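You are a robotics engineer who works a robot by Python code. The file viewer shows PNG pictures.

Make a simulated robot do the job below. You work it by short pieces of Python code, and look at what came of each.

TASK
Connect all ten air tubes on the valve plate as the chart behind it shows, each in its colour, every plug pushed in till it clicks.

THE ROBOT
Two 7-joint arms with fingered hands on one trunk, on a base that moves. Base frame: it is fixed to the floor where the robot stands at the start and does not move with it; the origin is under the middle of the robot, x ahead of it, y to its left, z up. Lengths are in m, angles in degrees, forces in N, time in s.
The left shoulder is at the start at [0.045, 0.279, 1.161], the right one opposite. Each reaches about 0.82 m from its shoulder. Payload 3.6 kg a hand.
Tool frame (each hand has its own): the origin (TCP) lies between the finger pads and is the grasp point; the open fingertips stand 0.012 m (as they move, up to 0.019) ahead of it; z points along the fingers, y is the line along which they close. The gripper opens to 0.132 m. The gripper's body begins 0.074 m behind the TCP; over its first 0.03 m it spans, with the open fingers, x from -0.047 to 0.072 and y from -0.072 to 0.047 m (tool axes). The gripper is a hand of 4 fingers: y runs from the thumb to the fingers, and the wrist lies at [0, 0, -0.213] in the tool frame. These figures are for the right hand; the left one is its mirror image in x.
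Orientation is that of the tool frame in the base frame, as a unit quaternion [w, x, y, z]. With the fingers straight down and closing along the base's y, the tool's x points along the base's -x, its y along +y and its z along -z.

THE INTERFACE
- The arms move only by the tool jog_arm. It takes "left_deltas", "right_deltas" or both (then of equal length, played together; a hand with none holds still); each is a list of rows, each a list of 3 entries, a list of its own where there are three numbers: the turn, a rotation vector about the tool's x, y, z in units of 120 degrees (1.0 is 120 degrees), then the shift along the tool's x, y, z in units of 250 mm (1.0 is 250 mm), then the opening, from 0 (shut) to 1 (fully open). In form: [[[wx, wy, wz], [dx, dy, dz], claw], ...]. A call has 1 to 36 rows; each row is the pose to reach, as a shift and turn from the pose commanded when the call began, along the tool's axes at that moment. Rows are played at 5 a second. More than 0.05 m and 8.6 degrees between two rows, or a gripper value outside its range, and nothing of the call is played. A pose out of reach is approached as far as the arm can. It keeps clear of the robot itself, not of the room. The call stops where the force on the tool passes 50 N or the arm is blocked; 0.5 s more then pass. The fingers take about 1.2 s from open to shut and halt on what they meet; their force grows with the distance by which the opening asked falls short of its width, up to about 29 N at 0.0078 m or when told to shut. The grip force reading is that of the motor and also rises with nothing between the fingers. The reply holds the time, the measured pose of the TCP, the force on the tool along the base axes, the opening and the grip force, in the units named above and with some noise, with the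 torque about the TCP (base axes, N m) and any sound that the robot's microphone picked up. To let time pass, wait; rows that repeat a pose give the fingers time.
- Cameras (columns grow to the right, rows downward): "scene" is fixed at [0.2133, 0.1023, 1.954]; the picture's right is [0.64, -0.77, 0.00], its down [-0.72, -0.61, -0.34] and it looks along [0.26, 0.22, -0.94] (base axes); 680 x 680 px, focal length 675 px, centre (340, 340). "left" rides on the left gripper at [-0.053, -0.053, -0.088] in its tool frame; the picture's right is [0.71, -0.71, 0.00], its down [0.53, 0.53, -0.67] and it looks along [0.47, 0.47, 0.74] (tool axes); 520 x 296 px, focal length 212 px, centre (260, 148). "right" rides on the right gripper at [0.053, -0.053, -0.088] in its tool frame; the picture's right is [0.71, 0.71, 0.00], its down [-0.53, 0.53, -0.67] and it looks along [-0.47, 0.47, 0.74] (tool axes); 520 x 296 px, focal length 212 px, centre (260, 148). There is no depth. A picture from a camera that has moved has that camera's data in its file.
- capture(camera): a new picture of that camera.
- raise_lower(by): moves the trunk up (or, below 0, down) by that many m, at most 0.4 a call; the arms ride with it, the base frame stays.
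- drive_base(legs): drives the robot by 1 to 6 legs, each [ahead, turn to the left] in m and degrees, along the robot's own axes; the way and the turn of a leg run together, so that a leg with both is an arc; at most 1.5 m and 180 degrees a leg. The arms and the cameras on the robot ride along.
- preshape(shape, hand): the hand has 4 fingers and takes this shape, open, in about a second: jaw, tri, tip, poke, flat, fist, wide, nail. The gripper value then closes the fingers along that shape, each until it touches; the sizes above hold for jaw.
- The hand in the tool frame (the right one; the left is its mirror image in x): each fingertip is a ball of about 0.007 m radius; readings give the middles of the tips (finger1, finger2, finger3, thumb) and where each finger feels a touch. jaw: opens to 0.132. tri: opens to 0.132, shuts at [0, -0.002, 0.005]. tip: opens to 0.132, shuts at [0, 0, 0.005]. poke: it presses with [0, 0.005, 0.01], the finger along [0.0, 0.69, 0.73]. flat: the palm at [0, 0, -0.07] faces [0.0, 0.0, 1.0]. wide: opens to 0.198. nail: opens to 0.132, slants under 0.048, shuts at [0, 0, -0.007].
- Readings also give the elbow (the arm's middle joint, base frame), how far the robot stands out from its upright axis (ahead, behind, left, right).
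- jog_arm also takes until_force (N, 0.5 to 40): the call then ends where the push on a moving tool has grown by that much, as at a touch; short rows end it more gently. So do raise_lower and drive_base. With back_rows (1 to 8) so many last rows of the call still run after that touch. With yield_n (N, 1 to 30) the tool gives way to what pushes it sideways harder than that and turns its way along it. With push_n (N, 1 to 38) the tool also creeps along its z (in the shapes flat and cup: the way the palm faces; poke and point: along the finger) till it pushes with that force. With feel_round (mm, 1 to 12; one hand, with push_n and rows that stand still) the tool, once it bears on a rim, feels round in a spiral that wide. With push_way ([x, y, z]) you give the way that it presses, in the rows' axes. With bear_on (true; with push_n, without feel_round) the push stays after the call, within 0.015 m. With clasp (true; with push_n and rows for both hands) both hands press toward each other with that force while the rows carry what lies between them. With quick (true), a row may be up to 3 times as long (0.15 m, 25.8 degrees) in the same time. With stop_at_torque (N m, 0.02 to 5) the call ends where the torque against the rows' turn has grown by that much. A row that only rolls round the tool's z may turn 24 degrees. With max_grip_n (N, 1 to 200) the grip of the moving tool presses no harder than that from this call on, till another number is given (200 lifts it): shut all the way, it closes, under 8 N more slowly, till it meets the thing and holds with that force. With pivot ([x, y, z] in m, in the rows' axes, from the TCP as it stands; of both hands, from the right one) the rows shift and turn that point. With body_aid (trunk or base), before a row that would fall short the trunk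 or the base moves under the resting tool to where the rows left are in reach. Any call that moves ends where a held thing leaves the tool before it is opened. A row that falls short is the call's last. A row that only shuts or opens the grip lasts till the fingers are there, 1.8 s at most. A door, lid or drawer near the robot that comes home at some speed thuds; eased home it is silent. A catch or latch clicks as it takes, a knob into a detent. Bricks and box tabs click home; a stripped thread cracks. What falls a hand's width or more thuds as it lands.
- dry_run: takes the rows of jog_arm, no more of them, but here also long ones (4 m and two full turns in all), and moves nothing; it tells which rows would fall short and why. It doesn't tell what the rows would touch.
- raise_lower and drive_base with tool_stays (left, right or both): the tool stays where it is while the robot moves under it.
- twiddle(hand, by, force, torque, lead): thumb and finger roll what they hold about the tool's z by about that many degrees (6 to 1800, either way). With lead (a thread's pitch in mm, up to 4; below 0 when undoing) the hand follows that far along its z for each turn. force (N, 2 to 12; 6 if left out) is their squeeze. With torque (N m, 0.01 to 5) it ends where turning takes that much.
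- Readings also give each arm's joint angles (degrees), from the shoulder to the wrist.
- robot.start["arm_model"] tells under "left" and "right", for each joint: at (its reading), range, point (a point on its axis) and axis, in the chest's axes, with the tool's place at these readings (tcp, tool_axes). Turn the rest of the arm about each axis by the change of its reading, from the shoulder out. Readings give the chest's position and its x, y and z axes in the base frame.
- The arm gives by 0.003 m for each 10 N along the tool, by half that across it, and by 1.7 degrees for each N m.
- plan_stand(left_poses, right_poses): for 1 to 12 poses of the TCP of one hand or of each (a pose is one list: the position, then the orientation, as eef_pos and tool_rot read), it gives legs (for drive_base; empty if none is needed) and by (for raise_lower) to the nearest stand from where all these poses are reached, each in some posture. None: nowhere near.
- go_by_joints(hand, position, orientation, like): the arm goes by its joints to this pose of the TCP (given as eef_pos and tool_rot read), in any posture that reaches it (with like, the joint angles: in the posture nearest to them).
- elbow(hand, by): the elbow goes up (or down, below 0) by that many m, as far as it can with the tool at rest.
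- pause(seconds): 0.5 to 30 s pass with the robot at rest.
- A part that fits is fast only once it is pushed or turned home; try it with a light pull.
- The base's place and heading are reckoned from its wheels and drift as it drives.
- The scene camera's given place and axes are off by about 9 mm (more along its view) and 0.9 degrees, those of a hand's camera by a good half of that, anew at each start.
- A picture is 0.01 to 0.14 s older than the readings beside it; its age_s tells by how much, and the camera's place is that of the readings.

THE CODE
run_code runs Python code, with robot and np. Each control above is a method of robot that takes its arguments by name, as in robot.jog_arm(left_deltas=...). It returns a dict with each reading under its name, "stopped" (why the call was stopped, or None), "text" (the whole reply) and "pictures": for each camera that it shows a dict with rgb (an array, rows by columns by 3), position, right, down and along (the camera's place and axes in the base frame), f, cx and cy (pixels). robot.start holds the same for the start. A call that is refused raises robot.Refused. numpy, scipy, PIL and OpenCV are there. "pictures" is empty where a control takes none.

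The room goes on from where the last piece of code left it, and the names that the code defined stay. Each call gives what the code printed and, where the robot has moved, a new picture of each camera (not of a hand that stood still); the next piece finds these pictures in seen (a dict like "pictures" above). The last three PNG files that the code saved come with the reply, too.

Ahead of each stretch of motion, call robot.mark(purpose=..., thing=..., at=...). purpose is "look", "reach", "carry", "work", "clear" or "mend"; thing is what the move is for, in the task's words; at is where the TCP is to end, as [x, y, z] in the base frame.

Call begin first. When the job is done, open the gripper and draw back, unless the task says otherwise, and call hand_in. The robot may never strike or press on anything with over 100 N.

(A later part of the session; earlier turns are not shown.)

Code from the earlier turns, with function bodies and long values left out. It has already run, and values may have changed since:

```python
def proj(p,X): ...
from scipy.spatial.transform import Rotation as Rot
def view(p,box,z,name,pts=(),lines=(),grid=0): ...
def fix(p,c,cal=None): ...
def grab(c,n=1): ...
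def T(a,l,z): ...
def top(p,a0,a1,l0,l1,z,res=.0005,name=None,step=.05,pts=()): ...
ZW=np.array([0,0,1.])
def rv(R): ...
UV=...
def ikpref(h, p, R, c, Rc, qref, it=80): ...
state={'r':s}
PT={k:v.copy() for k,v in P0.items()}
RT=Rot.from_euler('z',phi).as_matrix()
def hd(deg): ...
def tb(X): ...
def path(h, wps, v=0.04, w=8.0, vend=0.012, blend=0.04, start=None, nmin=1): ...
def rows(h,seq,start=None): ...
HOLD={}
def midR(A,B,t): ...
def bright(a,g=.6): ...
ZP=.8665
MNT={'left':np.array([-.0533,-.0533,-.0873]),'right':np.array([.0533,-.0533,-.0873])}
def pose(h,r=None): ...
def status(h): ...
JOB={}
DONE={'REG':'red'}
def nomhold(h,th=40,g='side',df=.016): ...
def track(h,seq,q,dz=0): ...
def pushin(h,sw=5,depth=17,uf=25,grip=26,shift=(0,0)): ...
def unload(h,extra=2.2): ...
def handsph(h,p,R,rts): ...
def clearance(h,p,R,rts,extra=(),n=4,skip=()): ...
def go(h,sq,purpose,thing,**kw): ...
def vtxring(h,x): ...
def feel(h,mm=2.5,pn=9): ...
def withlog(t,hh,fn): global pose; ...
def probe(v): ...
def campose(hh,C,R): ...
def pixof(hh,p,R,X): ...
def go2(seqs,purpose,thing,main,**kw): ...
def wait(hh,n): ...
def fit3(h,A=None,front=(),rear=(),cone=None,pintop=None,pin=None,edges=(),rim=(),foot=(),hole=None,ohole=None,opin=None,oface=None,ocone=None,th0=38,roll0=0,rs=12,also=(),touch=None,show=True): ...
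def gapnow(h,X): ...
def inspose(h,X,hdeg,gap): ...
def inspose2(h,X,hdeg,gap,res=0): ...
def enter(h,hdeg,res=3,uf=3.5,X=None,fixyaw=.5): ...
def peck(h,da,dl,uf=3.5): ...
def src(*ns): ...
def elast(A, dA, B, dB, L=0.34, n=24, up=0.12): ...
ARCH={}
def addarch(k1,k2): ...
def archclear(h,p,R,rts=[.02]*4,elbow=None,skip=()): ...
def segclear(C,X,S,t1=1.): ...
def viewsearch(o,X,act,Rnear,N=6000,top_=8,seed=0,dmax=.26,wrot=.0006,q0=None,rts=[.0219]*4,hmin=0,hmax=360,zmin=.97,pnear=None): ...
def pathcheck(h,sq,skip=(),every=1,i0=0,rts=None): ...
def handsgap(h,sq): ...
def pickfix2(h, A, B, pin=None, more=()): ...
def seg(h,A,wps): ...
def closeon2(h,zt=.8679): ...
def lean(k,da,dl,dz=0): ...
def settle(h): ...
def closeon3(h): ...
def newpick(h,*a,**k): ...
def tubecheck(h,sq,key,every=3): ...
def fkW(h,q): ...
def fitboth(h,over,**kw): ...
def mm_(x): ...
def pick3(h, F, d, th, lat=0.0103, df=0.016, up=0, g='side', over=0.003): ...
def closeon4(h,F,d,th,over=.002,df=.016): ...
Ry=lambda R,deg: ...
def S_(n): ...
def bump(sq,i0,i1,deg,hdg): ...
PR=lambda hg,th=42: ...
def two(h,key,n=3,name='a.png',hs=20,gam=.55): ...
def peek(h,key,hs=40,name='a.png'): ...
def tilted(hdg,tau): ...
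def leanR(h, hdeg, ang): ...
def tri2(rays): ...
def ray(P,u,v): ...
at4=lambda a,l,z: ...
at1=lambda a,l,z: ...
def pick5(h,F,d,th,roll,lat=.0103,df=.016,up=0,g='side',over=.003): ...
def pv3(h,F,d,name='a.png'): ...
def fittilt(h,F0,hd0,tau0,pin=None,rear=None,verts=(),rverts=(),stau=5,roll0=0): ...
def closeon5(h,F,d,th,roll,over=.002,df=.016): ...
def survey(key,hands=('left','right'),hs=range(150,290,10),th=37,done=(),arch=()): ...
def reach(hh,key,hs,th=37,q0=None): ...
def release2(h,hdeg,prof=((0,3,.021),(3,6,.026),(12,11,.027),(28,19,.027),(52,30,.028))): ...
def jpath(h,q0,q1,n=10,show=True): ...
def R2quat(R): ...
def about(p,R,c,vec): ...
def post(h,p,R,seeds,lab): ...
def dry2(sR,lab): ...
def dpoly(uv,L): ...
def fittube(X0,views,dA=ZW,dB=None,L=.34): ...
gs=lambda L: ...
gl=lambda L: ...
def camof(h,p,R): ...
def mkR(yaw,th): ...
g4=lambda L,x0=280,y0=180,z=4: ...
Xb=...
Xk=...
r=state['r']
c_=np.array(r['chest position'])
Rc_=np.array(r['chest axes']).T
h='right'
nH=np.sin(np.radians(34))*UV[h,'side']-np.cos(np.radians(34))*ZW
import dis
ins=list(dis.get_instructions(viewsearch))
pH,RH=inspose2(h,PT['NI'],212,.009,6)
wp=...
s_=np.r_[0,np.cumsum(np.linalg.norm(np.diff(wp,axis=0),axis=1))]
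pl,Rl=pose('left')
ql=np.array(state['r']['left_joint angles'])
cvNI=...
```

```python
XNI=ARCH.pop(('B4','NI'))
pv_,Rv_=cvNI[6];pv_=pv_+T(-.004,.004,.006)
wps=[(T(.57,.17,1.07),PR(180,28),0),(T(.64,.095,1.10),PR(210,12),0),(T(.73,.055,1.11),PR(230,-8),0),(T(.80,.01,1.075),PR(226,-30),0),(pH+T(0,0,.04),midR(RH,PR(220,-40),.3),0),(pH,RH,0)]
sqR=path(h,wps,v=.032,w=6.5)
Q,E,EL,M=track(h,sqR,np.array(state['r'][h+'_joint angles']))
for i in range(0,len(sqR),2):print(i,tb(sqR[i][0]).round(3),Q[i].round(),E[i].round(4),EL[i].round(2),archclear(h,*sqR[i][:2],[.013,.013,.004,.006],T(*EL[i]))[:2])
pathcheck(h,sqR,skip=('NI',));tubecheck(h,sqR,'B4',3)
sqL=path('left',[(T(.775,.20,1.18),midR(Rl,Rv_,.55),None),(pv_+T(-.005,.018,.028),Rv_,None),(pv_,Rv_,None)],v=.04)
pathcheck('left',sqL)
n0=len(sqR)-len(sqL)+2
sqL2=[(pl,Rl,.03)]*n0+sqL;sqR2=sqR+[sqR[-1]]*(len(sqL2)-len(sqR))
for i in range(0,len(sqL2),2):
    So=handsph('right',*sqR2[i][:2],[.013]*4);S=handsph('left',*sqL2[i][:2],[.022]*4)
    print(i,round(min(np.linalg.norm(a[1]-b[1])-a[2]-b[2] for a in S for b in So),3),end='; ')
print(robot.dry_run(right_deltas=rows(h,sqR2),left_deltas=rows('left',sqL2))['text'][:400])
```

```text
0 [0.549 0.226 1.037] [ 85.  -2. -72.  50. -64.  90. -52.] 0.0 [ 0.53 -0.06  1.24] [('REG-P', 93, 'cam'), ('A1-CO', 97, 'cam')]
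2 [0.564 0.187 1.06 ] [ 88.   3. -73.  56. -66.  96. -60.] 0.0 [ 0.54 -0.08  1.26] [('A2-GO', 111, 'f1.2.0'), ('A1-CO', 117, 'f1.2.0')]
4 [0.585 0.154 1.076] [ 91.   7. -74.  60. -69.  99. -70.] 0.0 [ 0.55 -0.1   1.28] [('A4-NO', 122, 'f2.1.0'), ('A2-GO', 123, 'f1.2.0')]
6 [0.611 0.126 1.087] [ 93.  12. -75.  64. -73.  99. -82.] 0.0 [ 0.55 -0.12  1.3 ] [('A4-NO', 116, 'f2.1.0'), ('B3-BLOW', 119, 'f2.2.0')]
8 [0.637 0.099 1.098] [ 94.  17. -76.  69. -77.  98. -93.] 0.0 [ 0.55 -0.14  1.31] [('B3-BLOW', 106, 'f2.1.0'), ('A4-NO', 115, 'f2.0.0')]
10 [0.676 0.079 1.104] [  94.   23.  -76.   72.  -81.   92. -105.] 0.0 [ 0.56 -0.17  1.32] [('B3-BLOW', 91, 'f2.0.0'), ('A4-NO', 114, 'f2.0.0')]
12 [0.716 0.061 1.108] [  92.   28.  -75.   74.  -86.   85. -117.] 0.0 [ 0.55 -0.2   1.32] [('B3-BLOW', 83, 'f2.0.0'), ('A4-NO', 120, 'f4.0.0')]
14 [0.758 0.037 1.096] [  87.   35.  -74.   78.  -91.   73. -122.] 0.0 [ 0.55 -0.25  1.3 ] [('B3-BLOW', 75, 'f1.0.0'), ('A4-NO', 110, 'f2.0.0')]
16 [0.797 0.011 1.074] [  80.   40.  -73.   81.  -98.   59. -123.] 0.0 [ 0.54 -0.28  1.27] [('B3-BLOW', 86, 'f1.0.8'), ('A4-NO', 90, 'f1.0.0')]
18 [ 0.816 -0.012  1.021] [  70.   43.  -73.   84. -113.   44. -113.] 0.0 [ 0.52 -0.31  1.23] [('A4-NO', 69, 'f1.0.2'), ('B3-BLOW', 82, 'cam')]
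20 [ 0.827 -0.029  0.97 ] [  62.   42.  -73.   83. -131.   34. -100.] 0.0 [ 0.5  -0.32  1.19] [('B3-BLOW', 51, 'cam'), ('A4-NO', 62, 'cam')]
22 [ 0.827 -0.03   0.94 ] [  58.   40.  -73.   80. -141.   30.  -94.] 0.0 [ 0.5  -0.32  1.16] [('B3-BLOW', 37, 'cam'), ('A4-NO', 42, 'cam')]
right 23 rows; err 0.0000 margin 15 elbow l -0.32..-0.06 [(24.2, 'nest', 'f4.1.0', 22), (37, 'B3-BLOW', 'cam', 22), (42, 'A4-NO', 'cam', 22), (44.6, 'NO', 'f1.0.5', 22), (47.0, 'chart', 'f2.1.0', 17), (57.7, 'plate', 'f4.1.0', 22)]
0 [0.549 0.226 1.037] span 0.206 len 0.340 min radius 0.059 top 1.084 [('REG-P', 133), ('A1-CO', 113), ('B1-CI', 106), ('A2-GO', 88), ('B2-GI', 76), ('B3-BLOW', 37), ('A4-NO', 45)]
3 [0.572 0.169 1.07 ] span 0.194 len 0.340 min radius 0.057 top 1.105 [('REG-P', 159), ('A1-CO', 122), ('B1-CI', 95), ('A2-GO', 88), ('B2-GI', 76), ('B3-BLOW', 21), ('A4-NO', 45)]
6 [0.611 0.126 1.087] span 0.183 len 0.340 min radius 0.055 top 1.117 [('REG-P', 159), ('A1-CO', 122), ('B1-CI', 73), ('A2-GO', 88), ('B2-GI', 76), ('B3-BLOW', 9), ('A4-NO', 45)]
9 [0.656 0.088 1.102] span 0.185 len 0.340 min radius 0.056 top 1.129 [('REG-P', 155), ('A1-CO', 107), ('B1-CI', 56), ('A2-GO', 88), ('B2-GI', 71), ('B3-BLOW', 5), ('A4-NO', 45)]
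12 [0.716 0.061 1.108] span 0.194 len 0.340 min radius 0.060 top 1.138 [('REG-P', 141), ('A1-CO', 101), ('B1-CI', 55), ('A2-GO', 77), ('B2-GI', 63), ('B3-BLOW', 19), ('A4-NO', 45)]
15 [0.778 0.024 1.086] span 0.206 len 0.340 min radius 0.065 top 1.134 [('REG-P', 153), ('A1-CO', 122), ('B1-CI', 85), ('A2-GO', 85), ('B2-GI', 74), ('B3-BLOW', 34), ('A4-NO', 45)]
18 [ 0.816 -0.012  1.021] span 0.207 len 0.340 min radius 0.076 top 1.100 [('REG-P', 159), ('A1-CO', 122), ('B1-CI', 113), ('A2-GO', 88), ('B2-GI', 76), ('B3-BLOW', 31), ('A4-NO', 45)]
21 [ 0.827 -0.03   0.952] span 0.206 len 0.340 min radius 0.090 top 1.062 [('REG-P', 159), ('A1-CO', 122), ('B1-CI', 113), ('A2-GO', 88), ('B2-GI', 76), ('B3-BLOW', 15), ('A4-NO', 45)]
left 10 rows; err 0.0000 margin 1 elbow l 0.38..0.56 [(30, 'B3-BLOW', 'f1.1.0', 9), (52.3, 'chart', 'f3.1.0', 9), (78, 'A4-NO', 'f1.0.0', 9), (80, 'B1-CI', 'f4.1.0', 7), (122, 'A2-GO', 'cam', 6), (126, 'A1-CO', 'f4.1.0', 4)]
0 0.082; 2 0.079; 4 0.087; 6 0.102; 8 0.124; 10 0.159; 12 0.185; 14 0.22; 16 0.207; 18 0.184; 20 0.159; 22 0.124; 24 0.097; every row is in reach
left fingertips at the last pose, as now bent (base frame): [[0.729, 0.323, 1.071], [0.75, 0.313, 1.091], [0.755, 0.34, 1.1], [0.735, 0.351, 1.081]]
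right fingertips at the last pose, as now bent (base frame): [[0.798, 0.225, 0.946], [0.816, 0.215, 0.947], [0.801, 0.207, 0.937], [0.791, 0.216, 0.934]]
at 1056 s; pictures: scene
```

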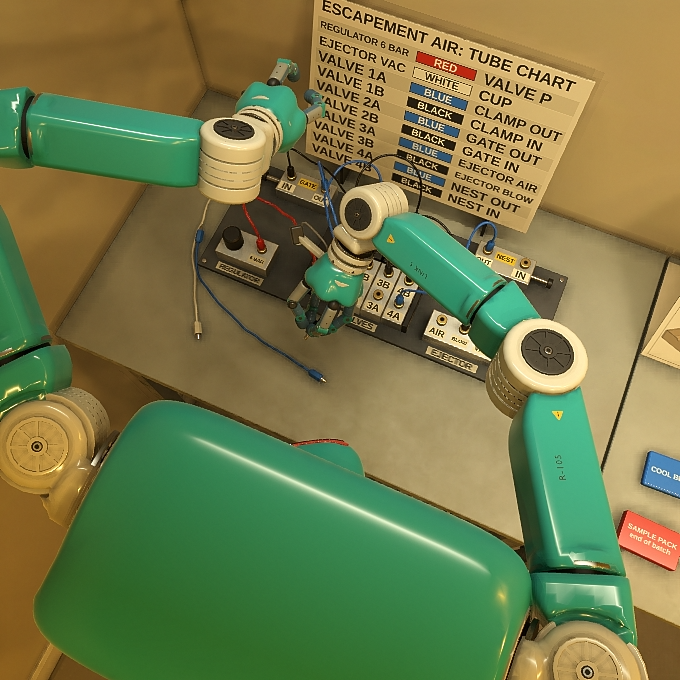

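```python
pv2=pv_+T(-.006,.010,.008)
sqL=path('left',[(T(.775,.21,1.185),midR(Rl,Rv_,.55),None),(pv2+T(-.005,.018,.028),Rv_,None),(pv2,Rv_,None)],v=.04)
n0=len(sqR)-len(sqL)+2
sqL2=[(pl,Rl,.03)]*n0+sqL
r=go2({'right':sqR,'left':sqL2},'carry','black tube, plug to NEST IN','right',max_grip_n=9)
status('left')
if r: two('right','NI',n=4,hs=24)
```

```text
right rows 25 err 0.0 margins [76. 21. 71. 48. 23. 16. 49.] elbow l -0.321 -0.063
left rows 25 err 0.0002 margins [59. 51. 49. 20. 33. 41.  0.] elbow l 0.387 0.578
hands apart 0.08
t1063.7 right tcp [ 0.8256 -0.0294  0.9402] F [-1.2  0.4 -0.7] w 0.024 g 9.1 q [  54   38  -67   80 -140   33  -99] elb [ 0.49 -0.32  1.15] left extent 0.46
   tips [[11.0, 0.0, 2.6], [-0.3, 17.1, 3.5], [-8.1, -0.4, -0.1], [-0.2, -11.1, 1.0]] z [944.5 947.  935.6 933.4] touch [[9, 3, 2], [2, 14, 4], None, None]
t1063.7 left tcp [0.7995 0.1091 1.0972] F [ 0.4  0.7 -0.4] w 0.03 g 0.0 q [  96   28  -93   88 -130   61 -164] elb [0.55 0.39 1.33] left extent 0.46
   tips [[-22.0, -0.6, 5.2], [-0.1, 20.5, 5.9], [21.4, 0.8, 5.0], [0.1, -20.7, 4.7]] z [1078.4 1097.7 1108.6 1089.4] touch []
at 1066 s; pictures: scene, right, left, a.png
```

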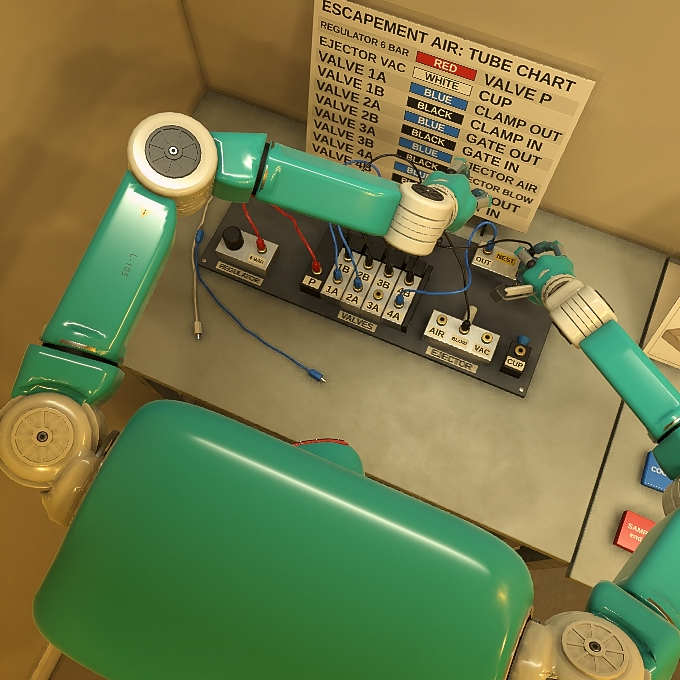

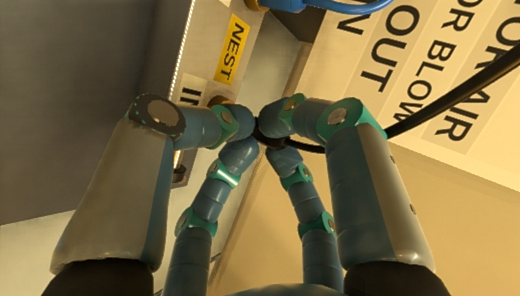

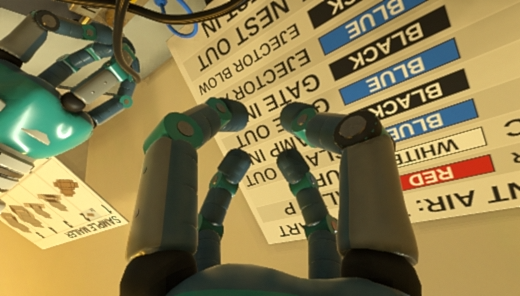

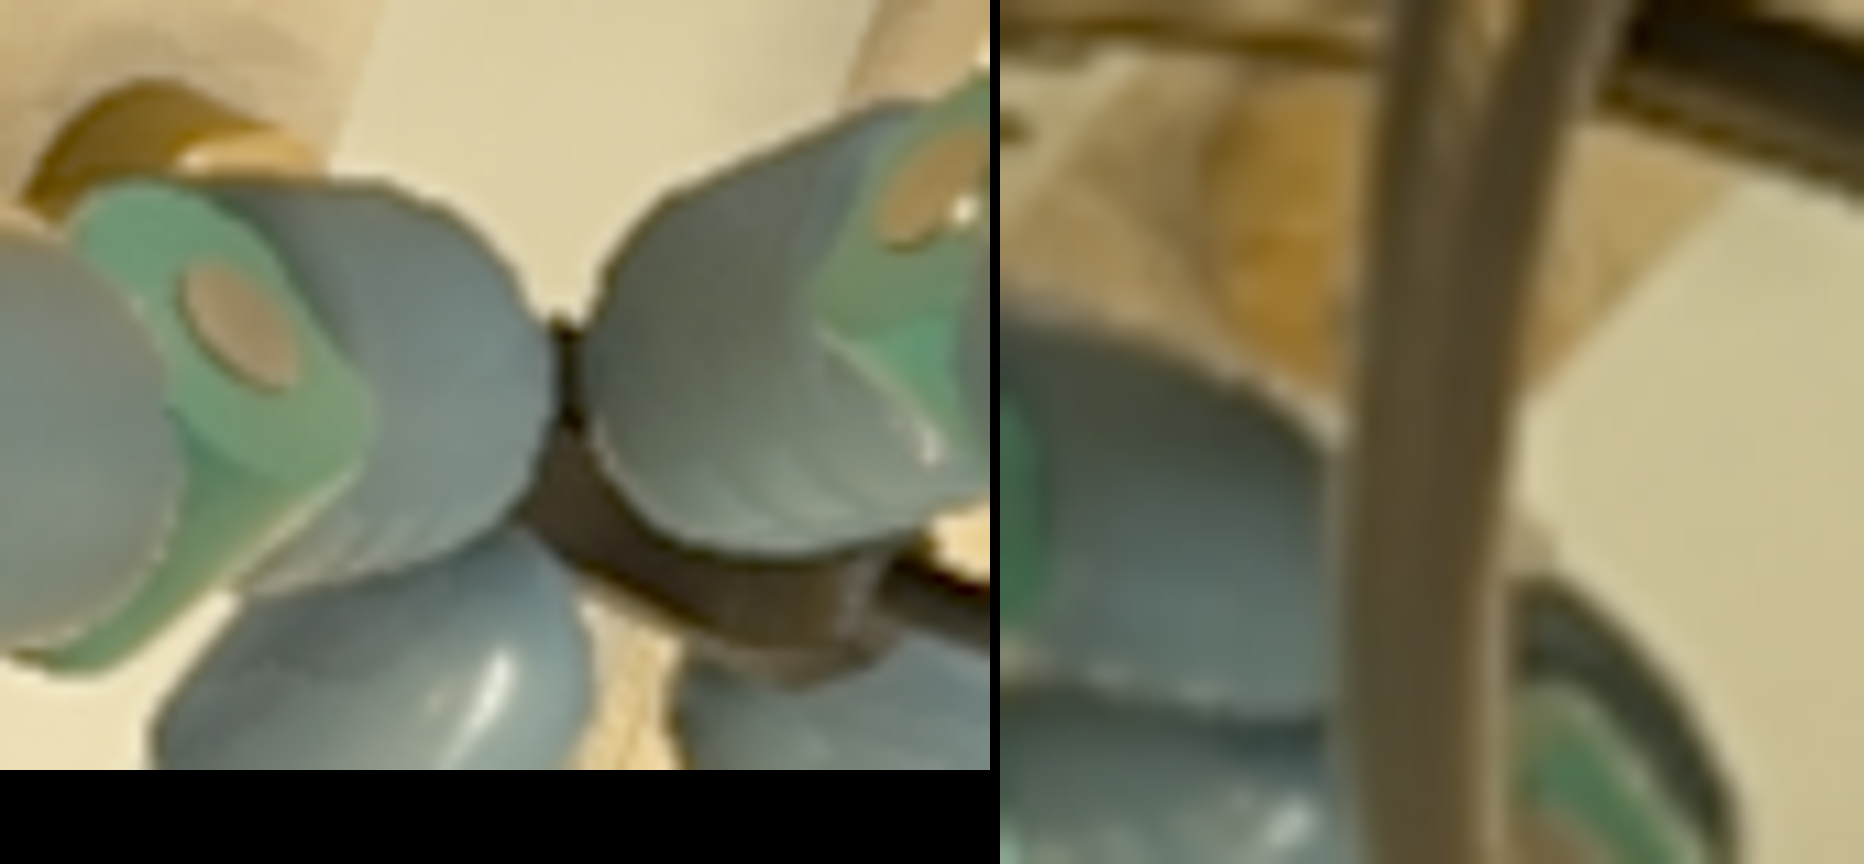

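```python
pl,Rl=pose('left');Po=JOB[h]['Po']
C=camof('left',pl,Rl);X=PT['NI']+[0,0,.006]
C2=C+T(.018,.011,0)
a=(X-C)/np.linalg.norm(X-C);b=(X-C2)/np.linalg.norm(X-C2);Q=Rot.from_rotvec(np.cross(a,b)).as_matrix()
Q2=Rot.from_rotvec(np.radians(3)*Po['right']).as_matrix()
for Qx in (np.eye(3),Q2,Q2.T):
    R2=Qx@Q@Rl;p2=C2-R2@MNT['left'];cam=dict(Po);cam['position']=Po['position']+(C2-C)
    for k in('right','down','along'):cam[k]=Qx@Q@Po[k]
    print(proj(cam,X).round(),tb(p2).round(3),clearance('left',p2,R2,[.022]*4,n=1),archclear('left',p2,R2,[.022]*4)[:2])
```

```text
[118.  26.] [0.814 0.114 1.095] [('chart', 41.5, 'f3.1.0')] [('B3-BLOW', 34, 'f1.1.0'), ('B1-CI', 66, 'f4.1.0')]
[121.  40.] [0.814 0.116 1.089] [('chart', 40.2, 'f3.1.0')] [('B3-BLOW', 30, 'f1.1.0'), ('B1-CI', 62, 'f4.1.0')]
[113.  12.] [0.814 0.112 1.1  ] [('chart', 43.1, 'f3.1.0')] [('B3-BLOW', 39, 'f1.1.0'), ('B1-CI', 70, 'f4.1.0')]
at 1066 s; pictures: none, as the robot has not moved
```

```python
R2=Q2@Q@Rl;p2=C2-R2@MNT['left']
r=go('left',path('left',[(p2,R2,None)],nmin=2),'look','NEST IN socket')
two('right','NI',n=4,hs=24)
```

```text
rows 2 err 0.0012 margins [73. 51. 52. 60. 39. 57.  0.] elbow l 0.393 0.395
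t1069.1 left tcp [0.8129 0.1166 1.0896] F [0.3 0.2 0.4] w 0.03 g 0.1 q [  98   29  -96   83 -121   54 -172] elb [0.55 0.39 1.34] left extent 0.465
   tips [[-22.0, -0.6, 5.2], [-0.1, 20.5, 5.9], [21.4, 0.8, 5.0], [0.1, -20.7, 4.7]] z [1071.7 1089.9 1099.6 1081.4] touch []
at 1072 s; pictures: scene, left, a.png
```

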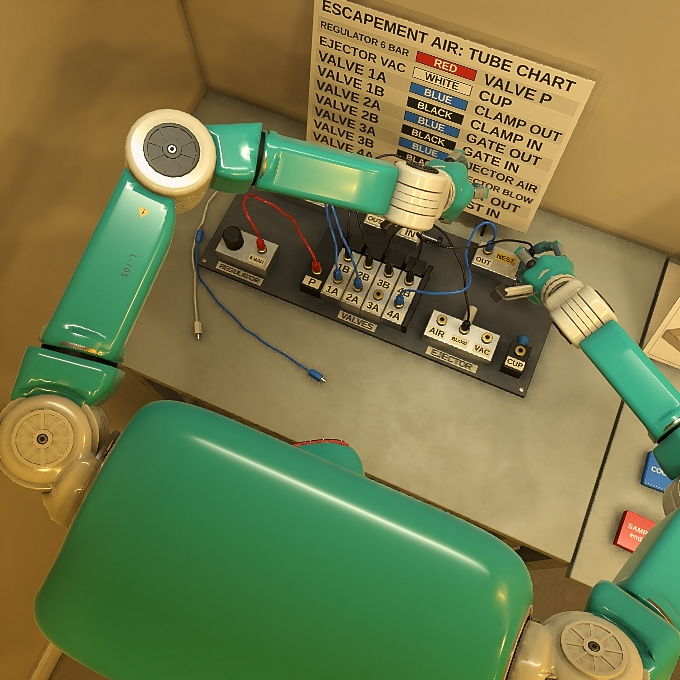

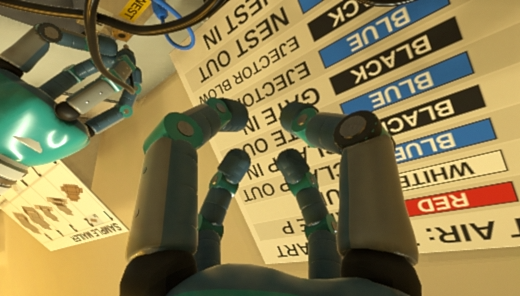

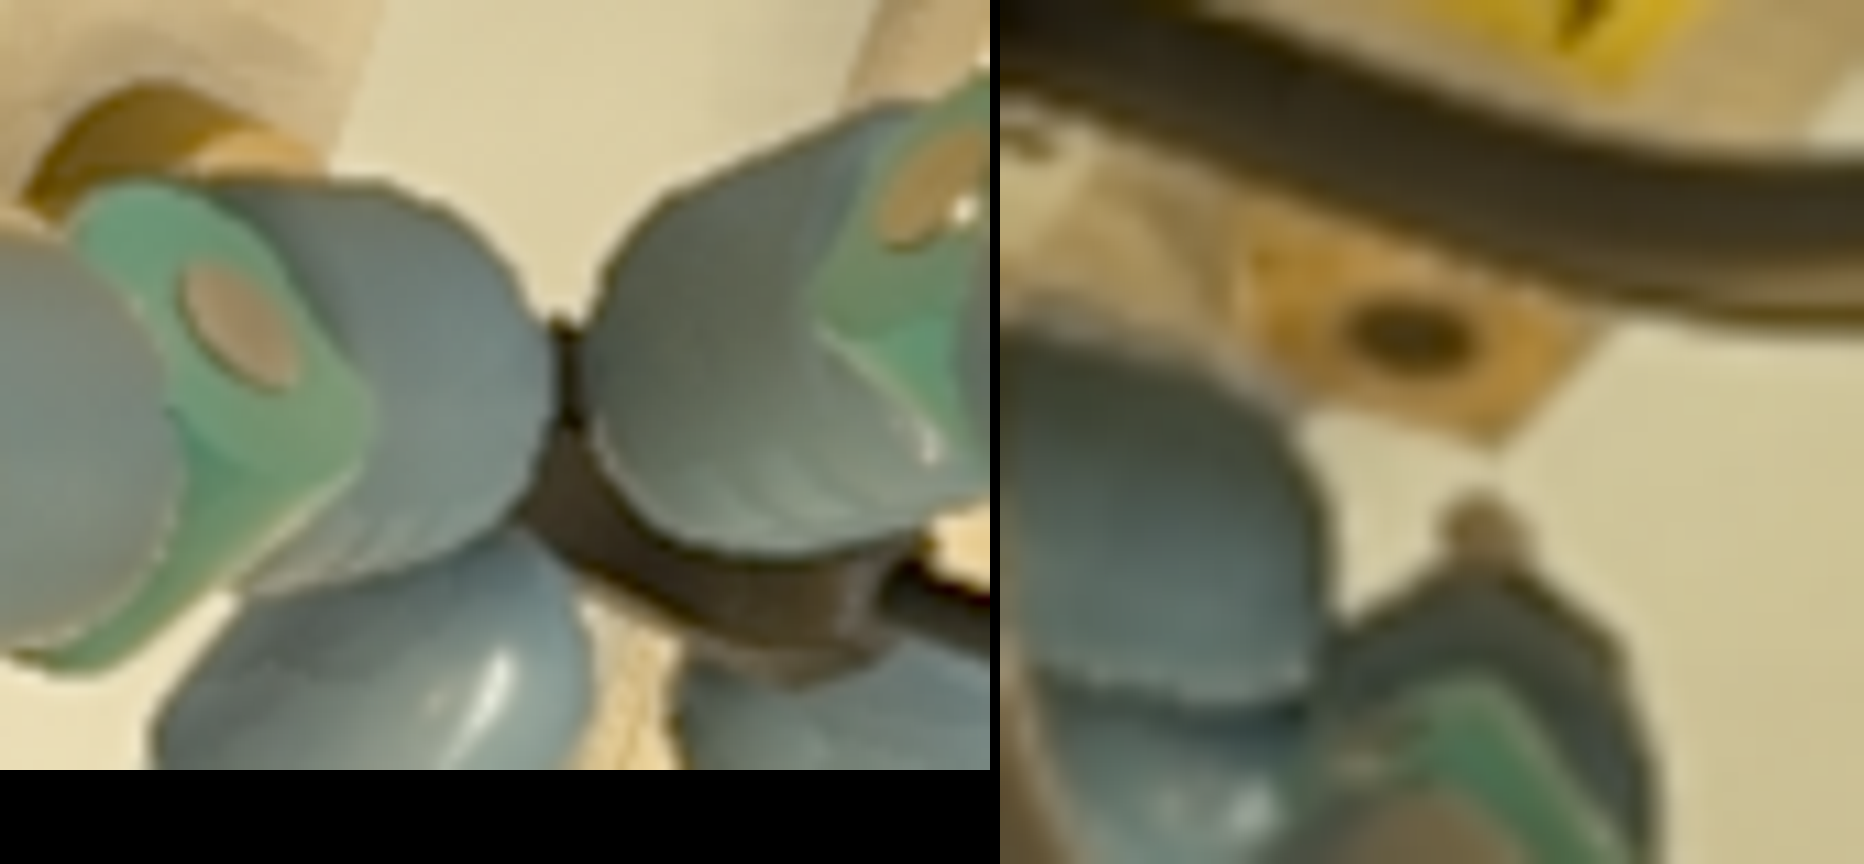

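```python
P=JOB[h]['PP']
view(dict(rgb=bright(np.asarray(P['rgb']),.4)),JOB[h]['bx'],11,'b.png')
fit3(h,rear=[(0,(792,688)),(60,(748,636))],edges=[(0,(620,607)),(0,(700,650)),(60,(600,575))],front=[(180,(560,316))],rim=[(180,168),(215,135),(260,128),(305,145)],foot=[(30,195),(70,125),(130,85)],ohole=(410,340),opin=(484,535),th0=35,roll0=20)
```

```text
theta 39.9 u 1.9 z 14.9 w 3.5 (tips 2.3) roll 27.5 yaw 3.7 | pinch 16.8 behind the face, 1.6 over the axis socket [-0.4 -1.2  0.5] rms 0.72 max 1.7
pin tip - hole (mm) [ 2.6 -0.9  8.8] tilt 3.6 top leans [-0.03  0.06]
at 1072 s; pictures: b.png, a.png
```

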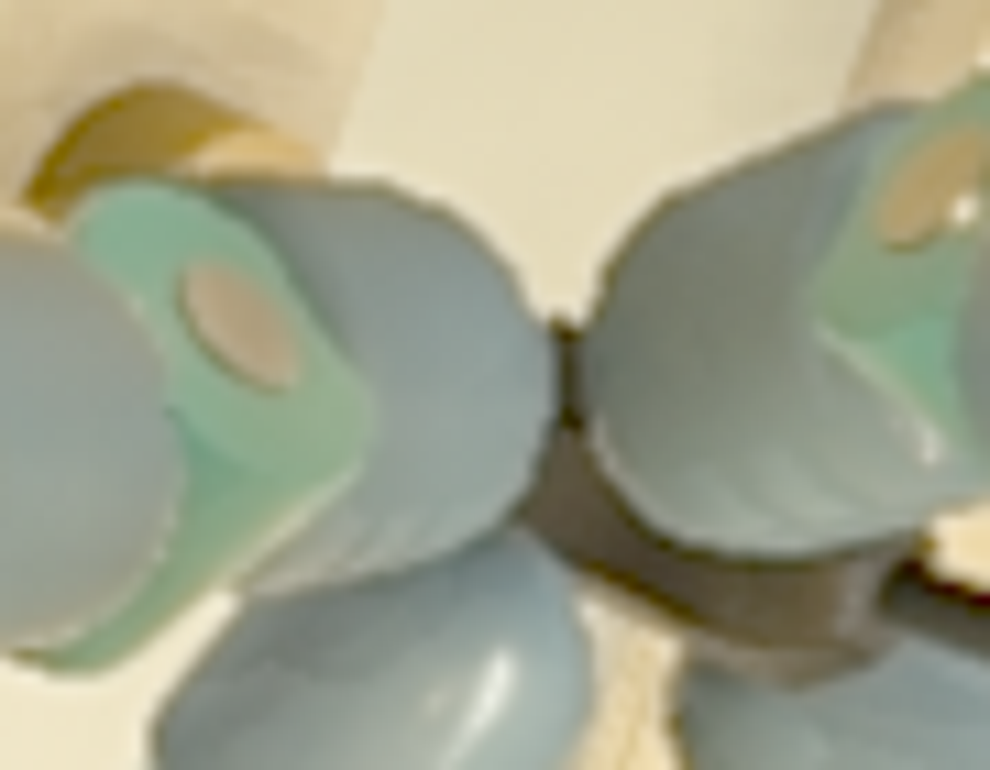

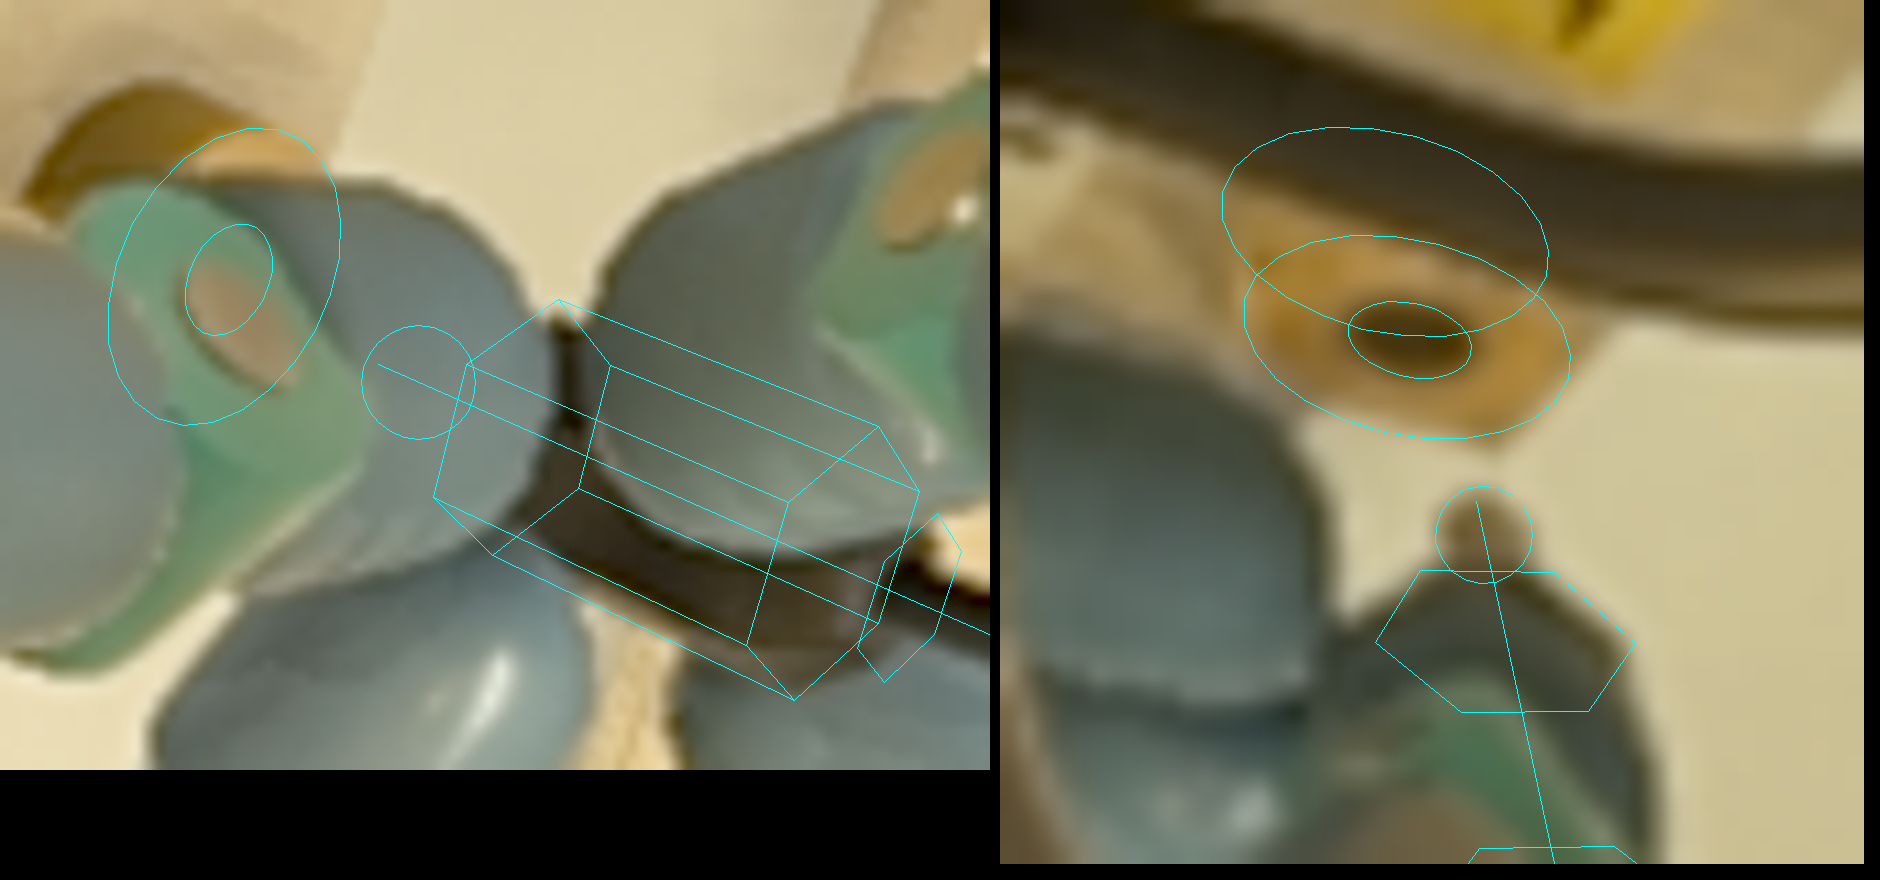

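```python
JOB[h]['thing']='black tube, plug into NEST IN'
g=enter(h,212,res=4)
two(h,'NI',n=3,hs=24)
```

```text
>> stopped in row 7 (right hand): the force on the tool changed by as much as was asked; the commanded pose now lies on the row's line, as far along as the tool got
t1073.8 right tcp [ 0.8249 -0.0286  0.9307] F [-0.6 -0.9  1.2] w 0.0239 g 9.3 q [  55   37  -67   79 -139   37  -98] elb [ 0.49 -0.31  1.15] left extent 0.465
   tips [[11.5, -0.6, 1.7], [-0.3, 17.1, 3.5], [-8.1, -0.4, -0.1], [-0.2, -11.1, 1.0]] z [935.3 936.6 926.3 924.5] touch [[9, 4, 3], [2, 14, 4], [-4, 0, 5], None]
pin tip - hole (mm) [ 0.7 -0.7 -1.4] tilt 4.4 top leans [0.04 0.06]
at 1076 s; pictures: scene, right, a.png
```

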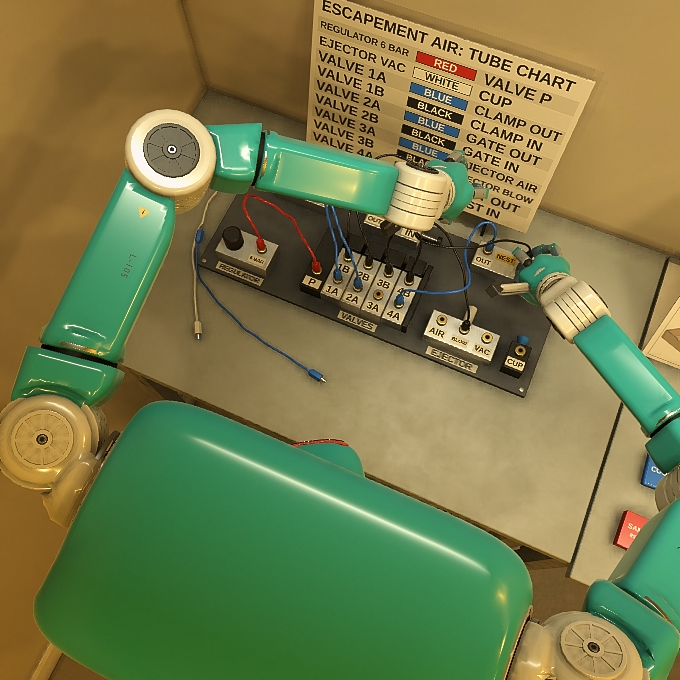

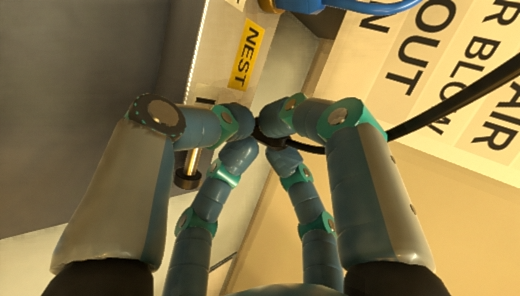

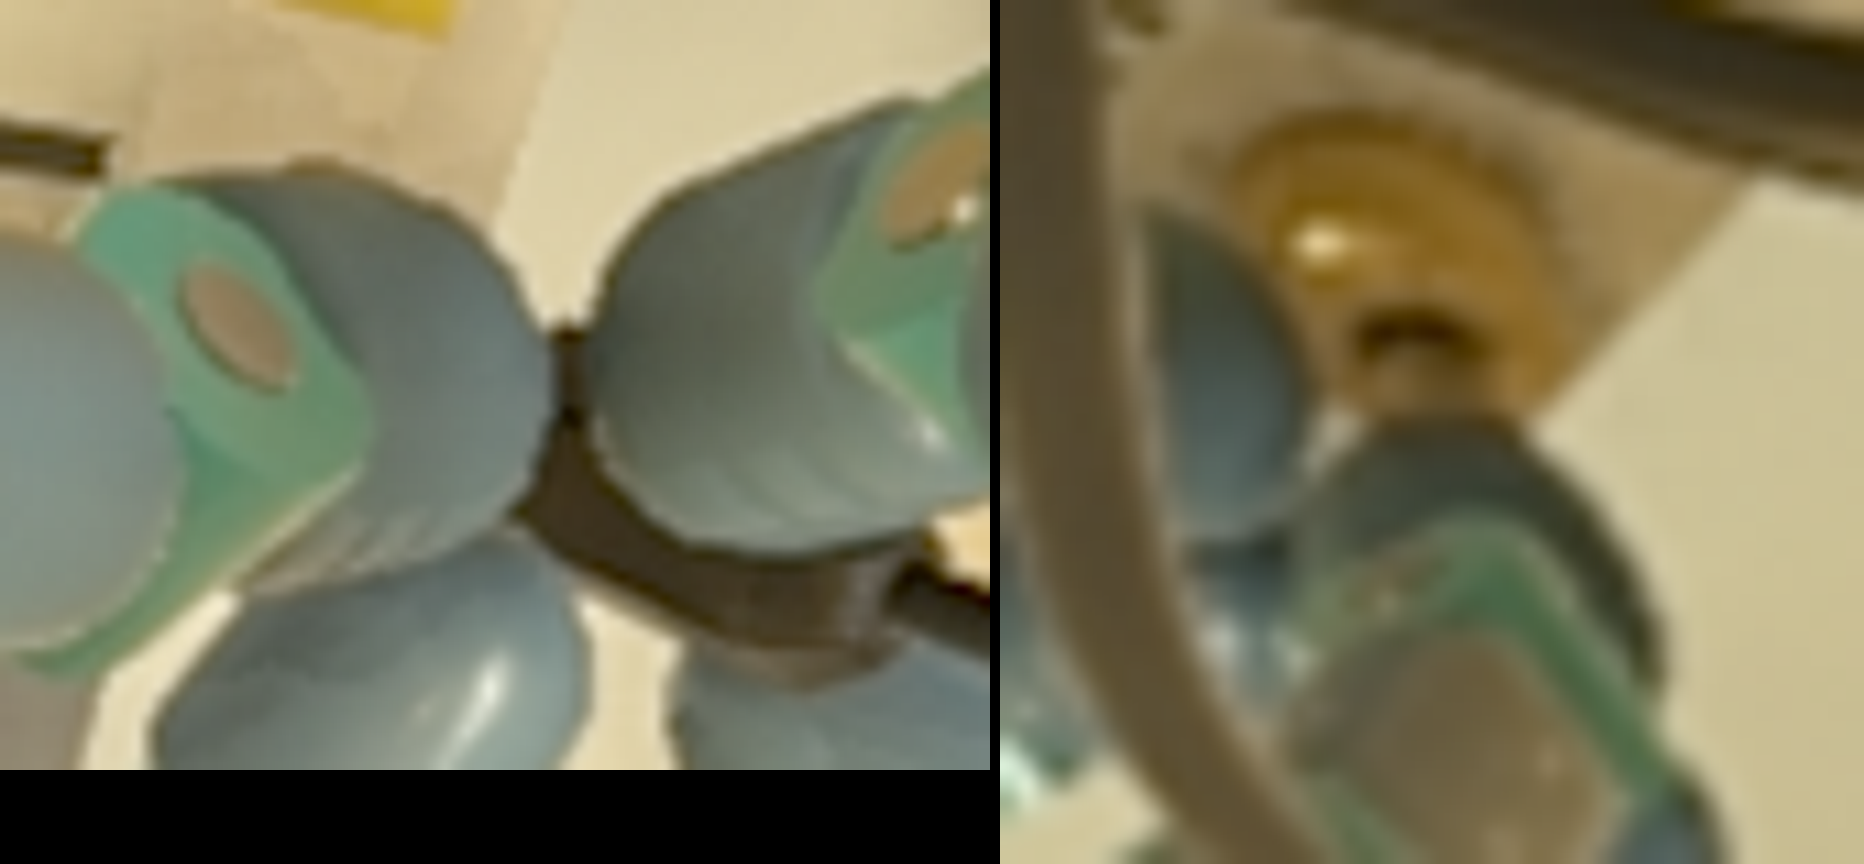

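```python
r=peck(h,-.75,.95);gapnow(h,JOB[h]['X'])
two(h,'NI',n=3,hs=24)
```

```text
>> stopped in row 7 (right hand): the force on the tool changed by as much as was asked; the commanded pose now lies on the row's line, as far along as the tool got
t1079.9 right tcp [ 0.8242 -0.028   0.9273] F [-0.7  0.4  1.1] w 0.0237 g 9.0 q [  55   37  -67   79 -139   37  -97] elb [ 0.49 -0.31  1.14] left extent 0.465
   tips [[11.5, -0.6, 1.7], [-0.3, 17.1, 3.5], [-7.0, -0.1, -1.3], [-0.2, -11.1, 1.0]] z [931.9 933.2 924.5 921.1] touch [[9, 4, 4], [3, 13, 4], None, None]
sank 3.4
pin tip - hole (mm) [ 0.  -0.1 -4.8] tilt 4.4 top leans [0.04 0.07]
at 1082 s; pictures: scene, a.png
```

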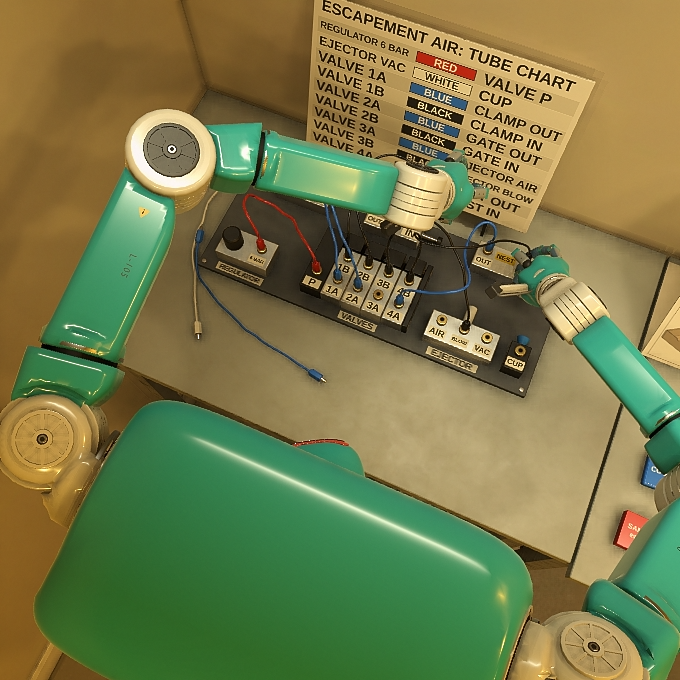

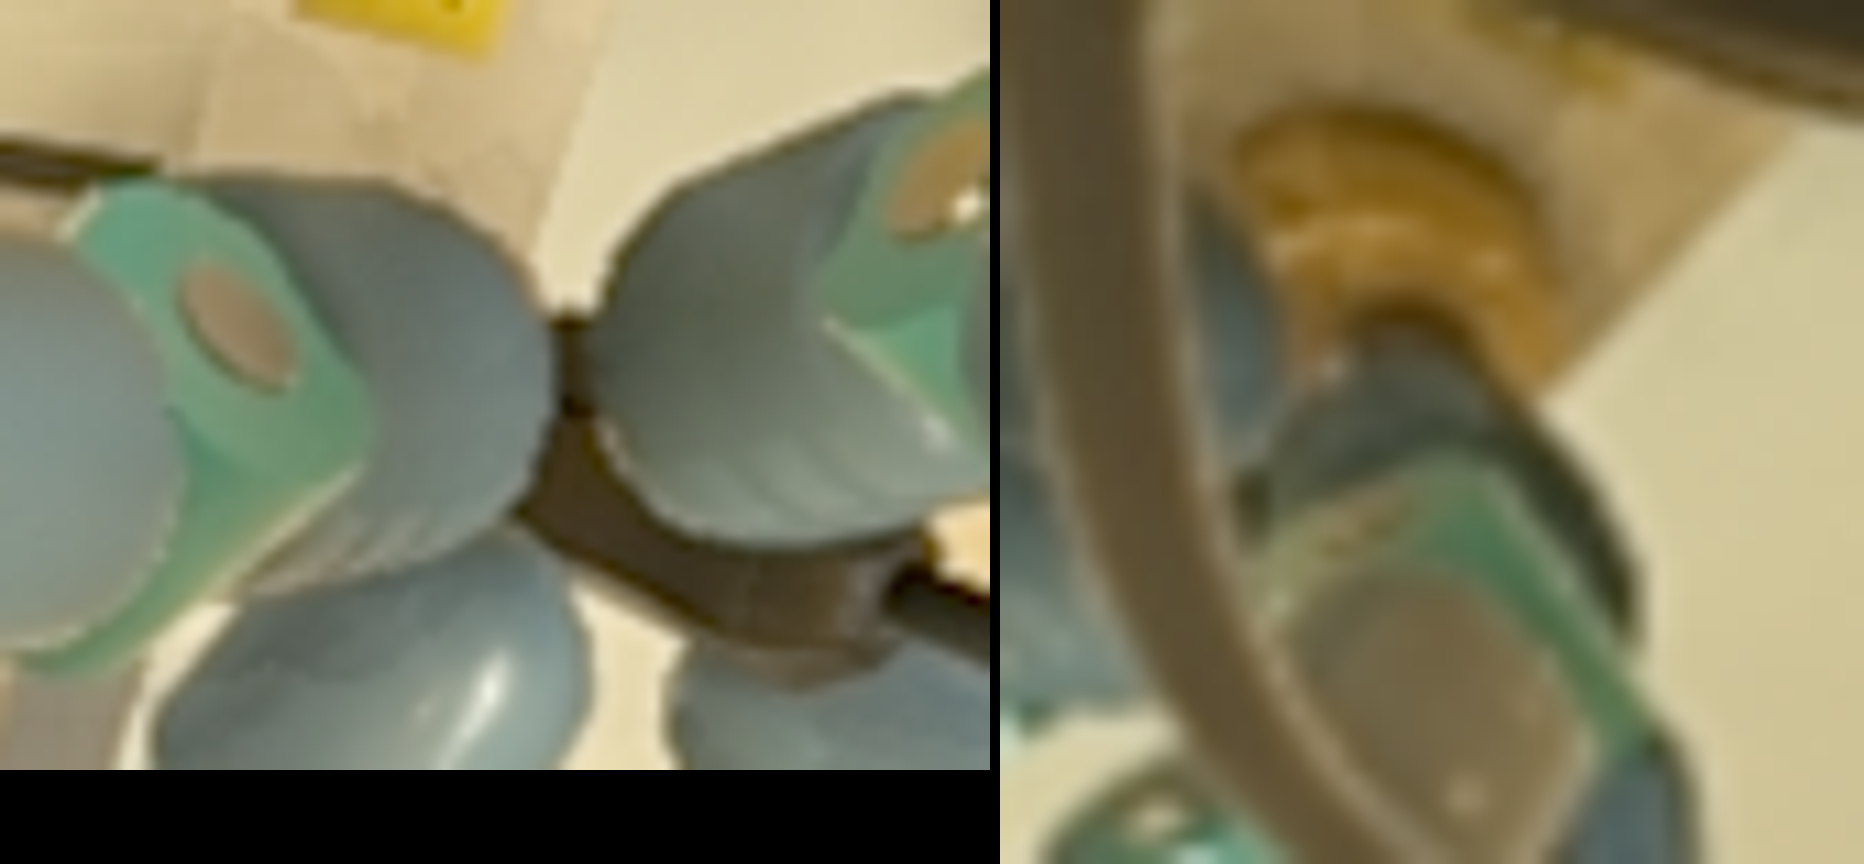

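```python
v=tb(hd(212))[:2]
r=pushin(h,sw=3,depth=19,shift=tuple(v*1.2))
print(r.get('heard'))
peek(h,'NI',30)
```

```text
>> heard snap
t1085.5 right tcp [ 0.824  -0.0292  0.9204] F [-1.6 -1.2 14.9] w 0.0231 g 25.8 q [  56   36  -68   77 -136   37  -99] elb [ 0.49 -0.3   1.15] left extent 0.465
   tips [[11.5, -0.6, 1.7], [-0.1, 15.5, 2.8], [-4.1, -0.1, -3.8], [-0.1, -6.4, -2.4]] z [924.8 925.8 921.  919. ] touch [[11, 4, 4], [2, 12, 3], None, None]
pin tip - hole (mm) [ -0.6  -1.7 -11.9] tilt 6.0 top leans [0.06 0.08]
snap
at 1087 s; pictures: scene, right, a.png
```

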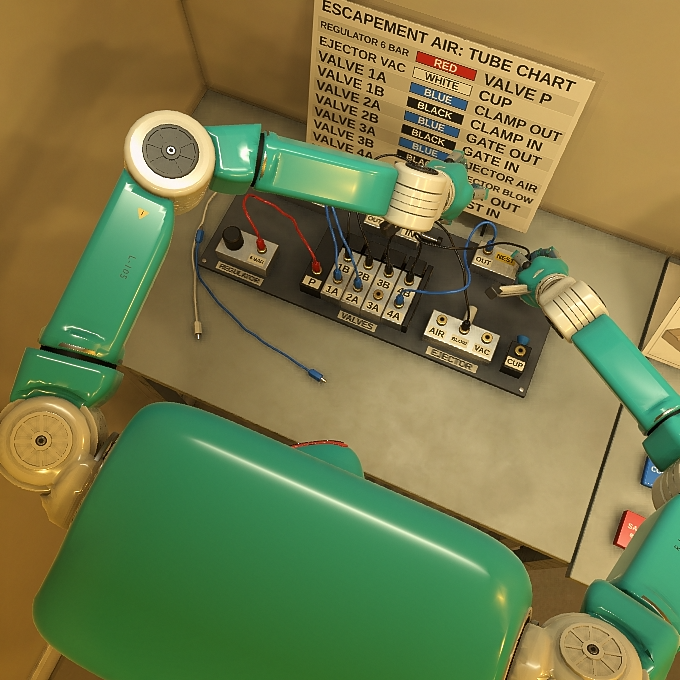

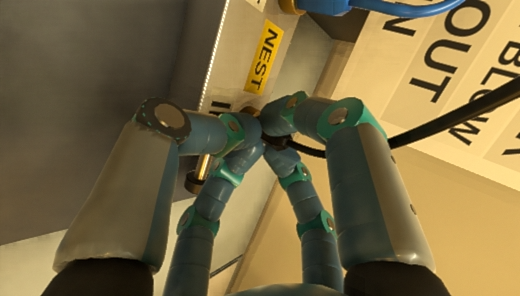

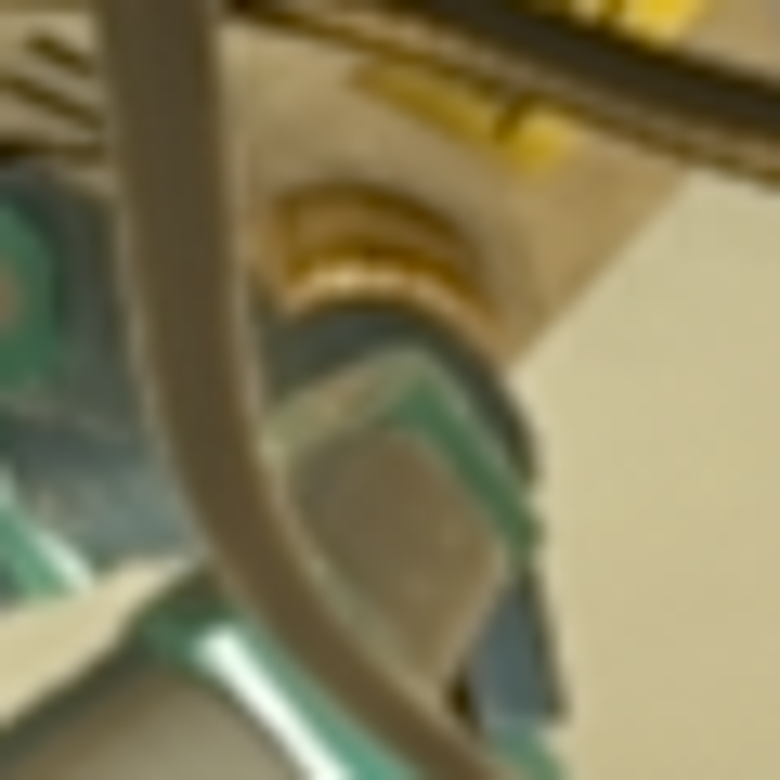

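```python
DONE['NI']='black'
r=unload(h,extra=5.0)
sc=fix(grab('scene',3),'scene')
im=top(dict(sc,rgb=bright(np.asarray(sc['rgb']),.8)),.40,.95,-.15,.69,ZP,res=.0006,name='a.png')
```

```text
t1089.6 right tcp [ 0.8236 -0.0293  0.9208] F [0.7 0.1 0. ] w 0.0233 g 26.2 q [  56   36  -68   77 -135   38 -100] elb [ 0.5  -0.3   1.15] left extent 0.465
   tips [[11.5, -0.6, 1.7], [-0.1, 15.5, 2.8], [-4.1, -0.1, -3.8], [-0.1, -6.4, -2.4]] z [925.1 925.9 921.5 919.5] touch [[10, 3, 5], [2, 12, 3], None, None]
at 1091 s; pictures: scene, a.png
```

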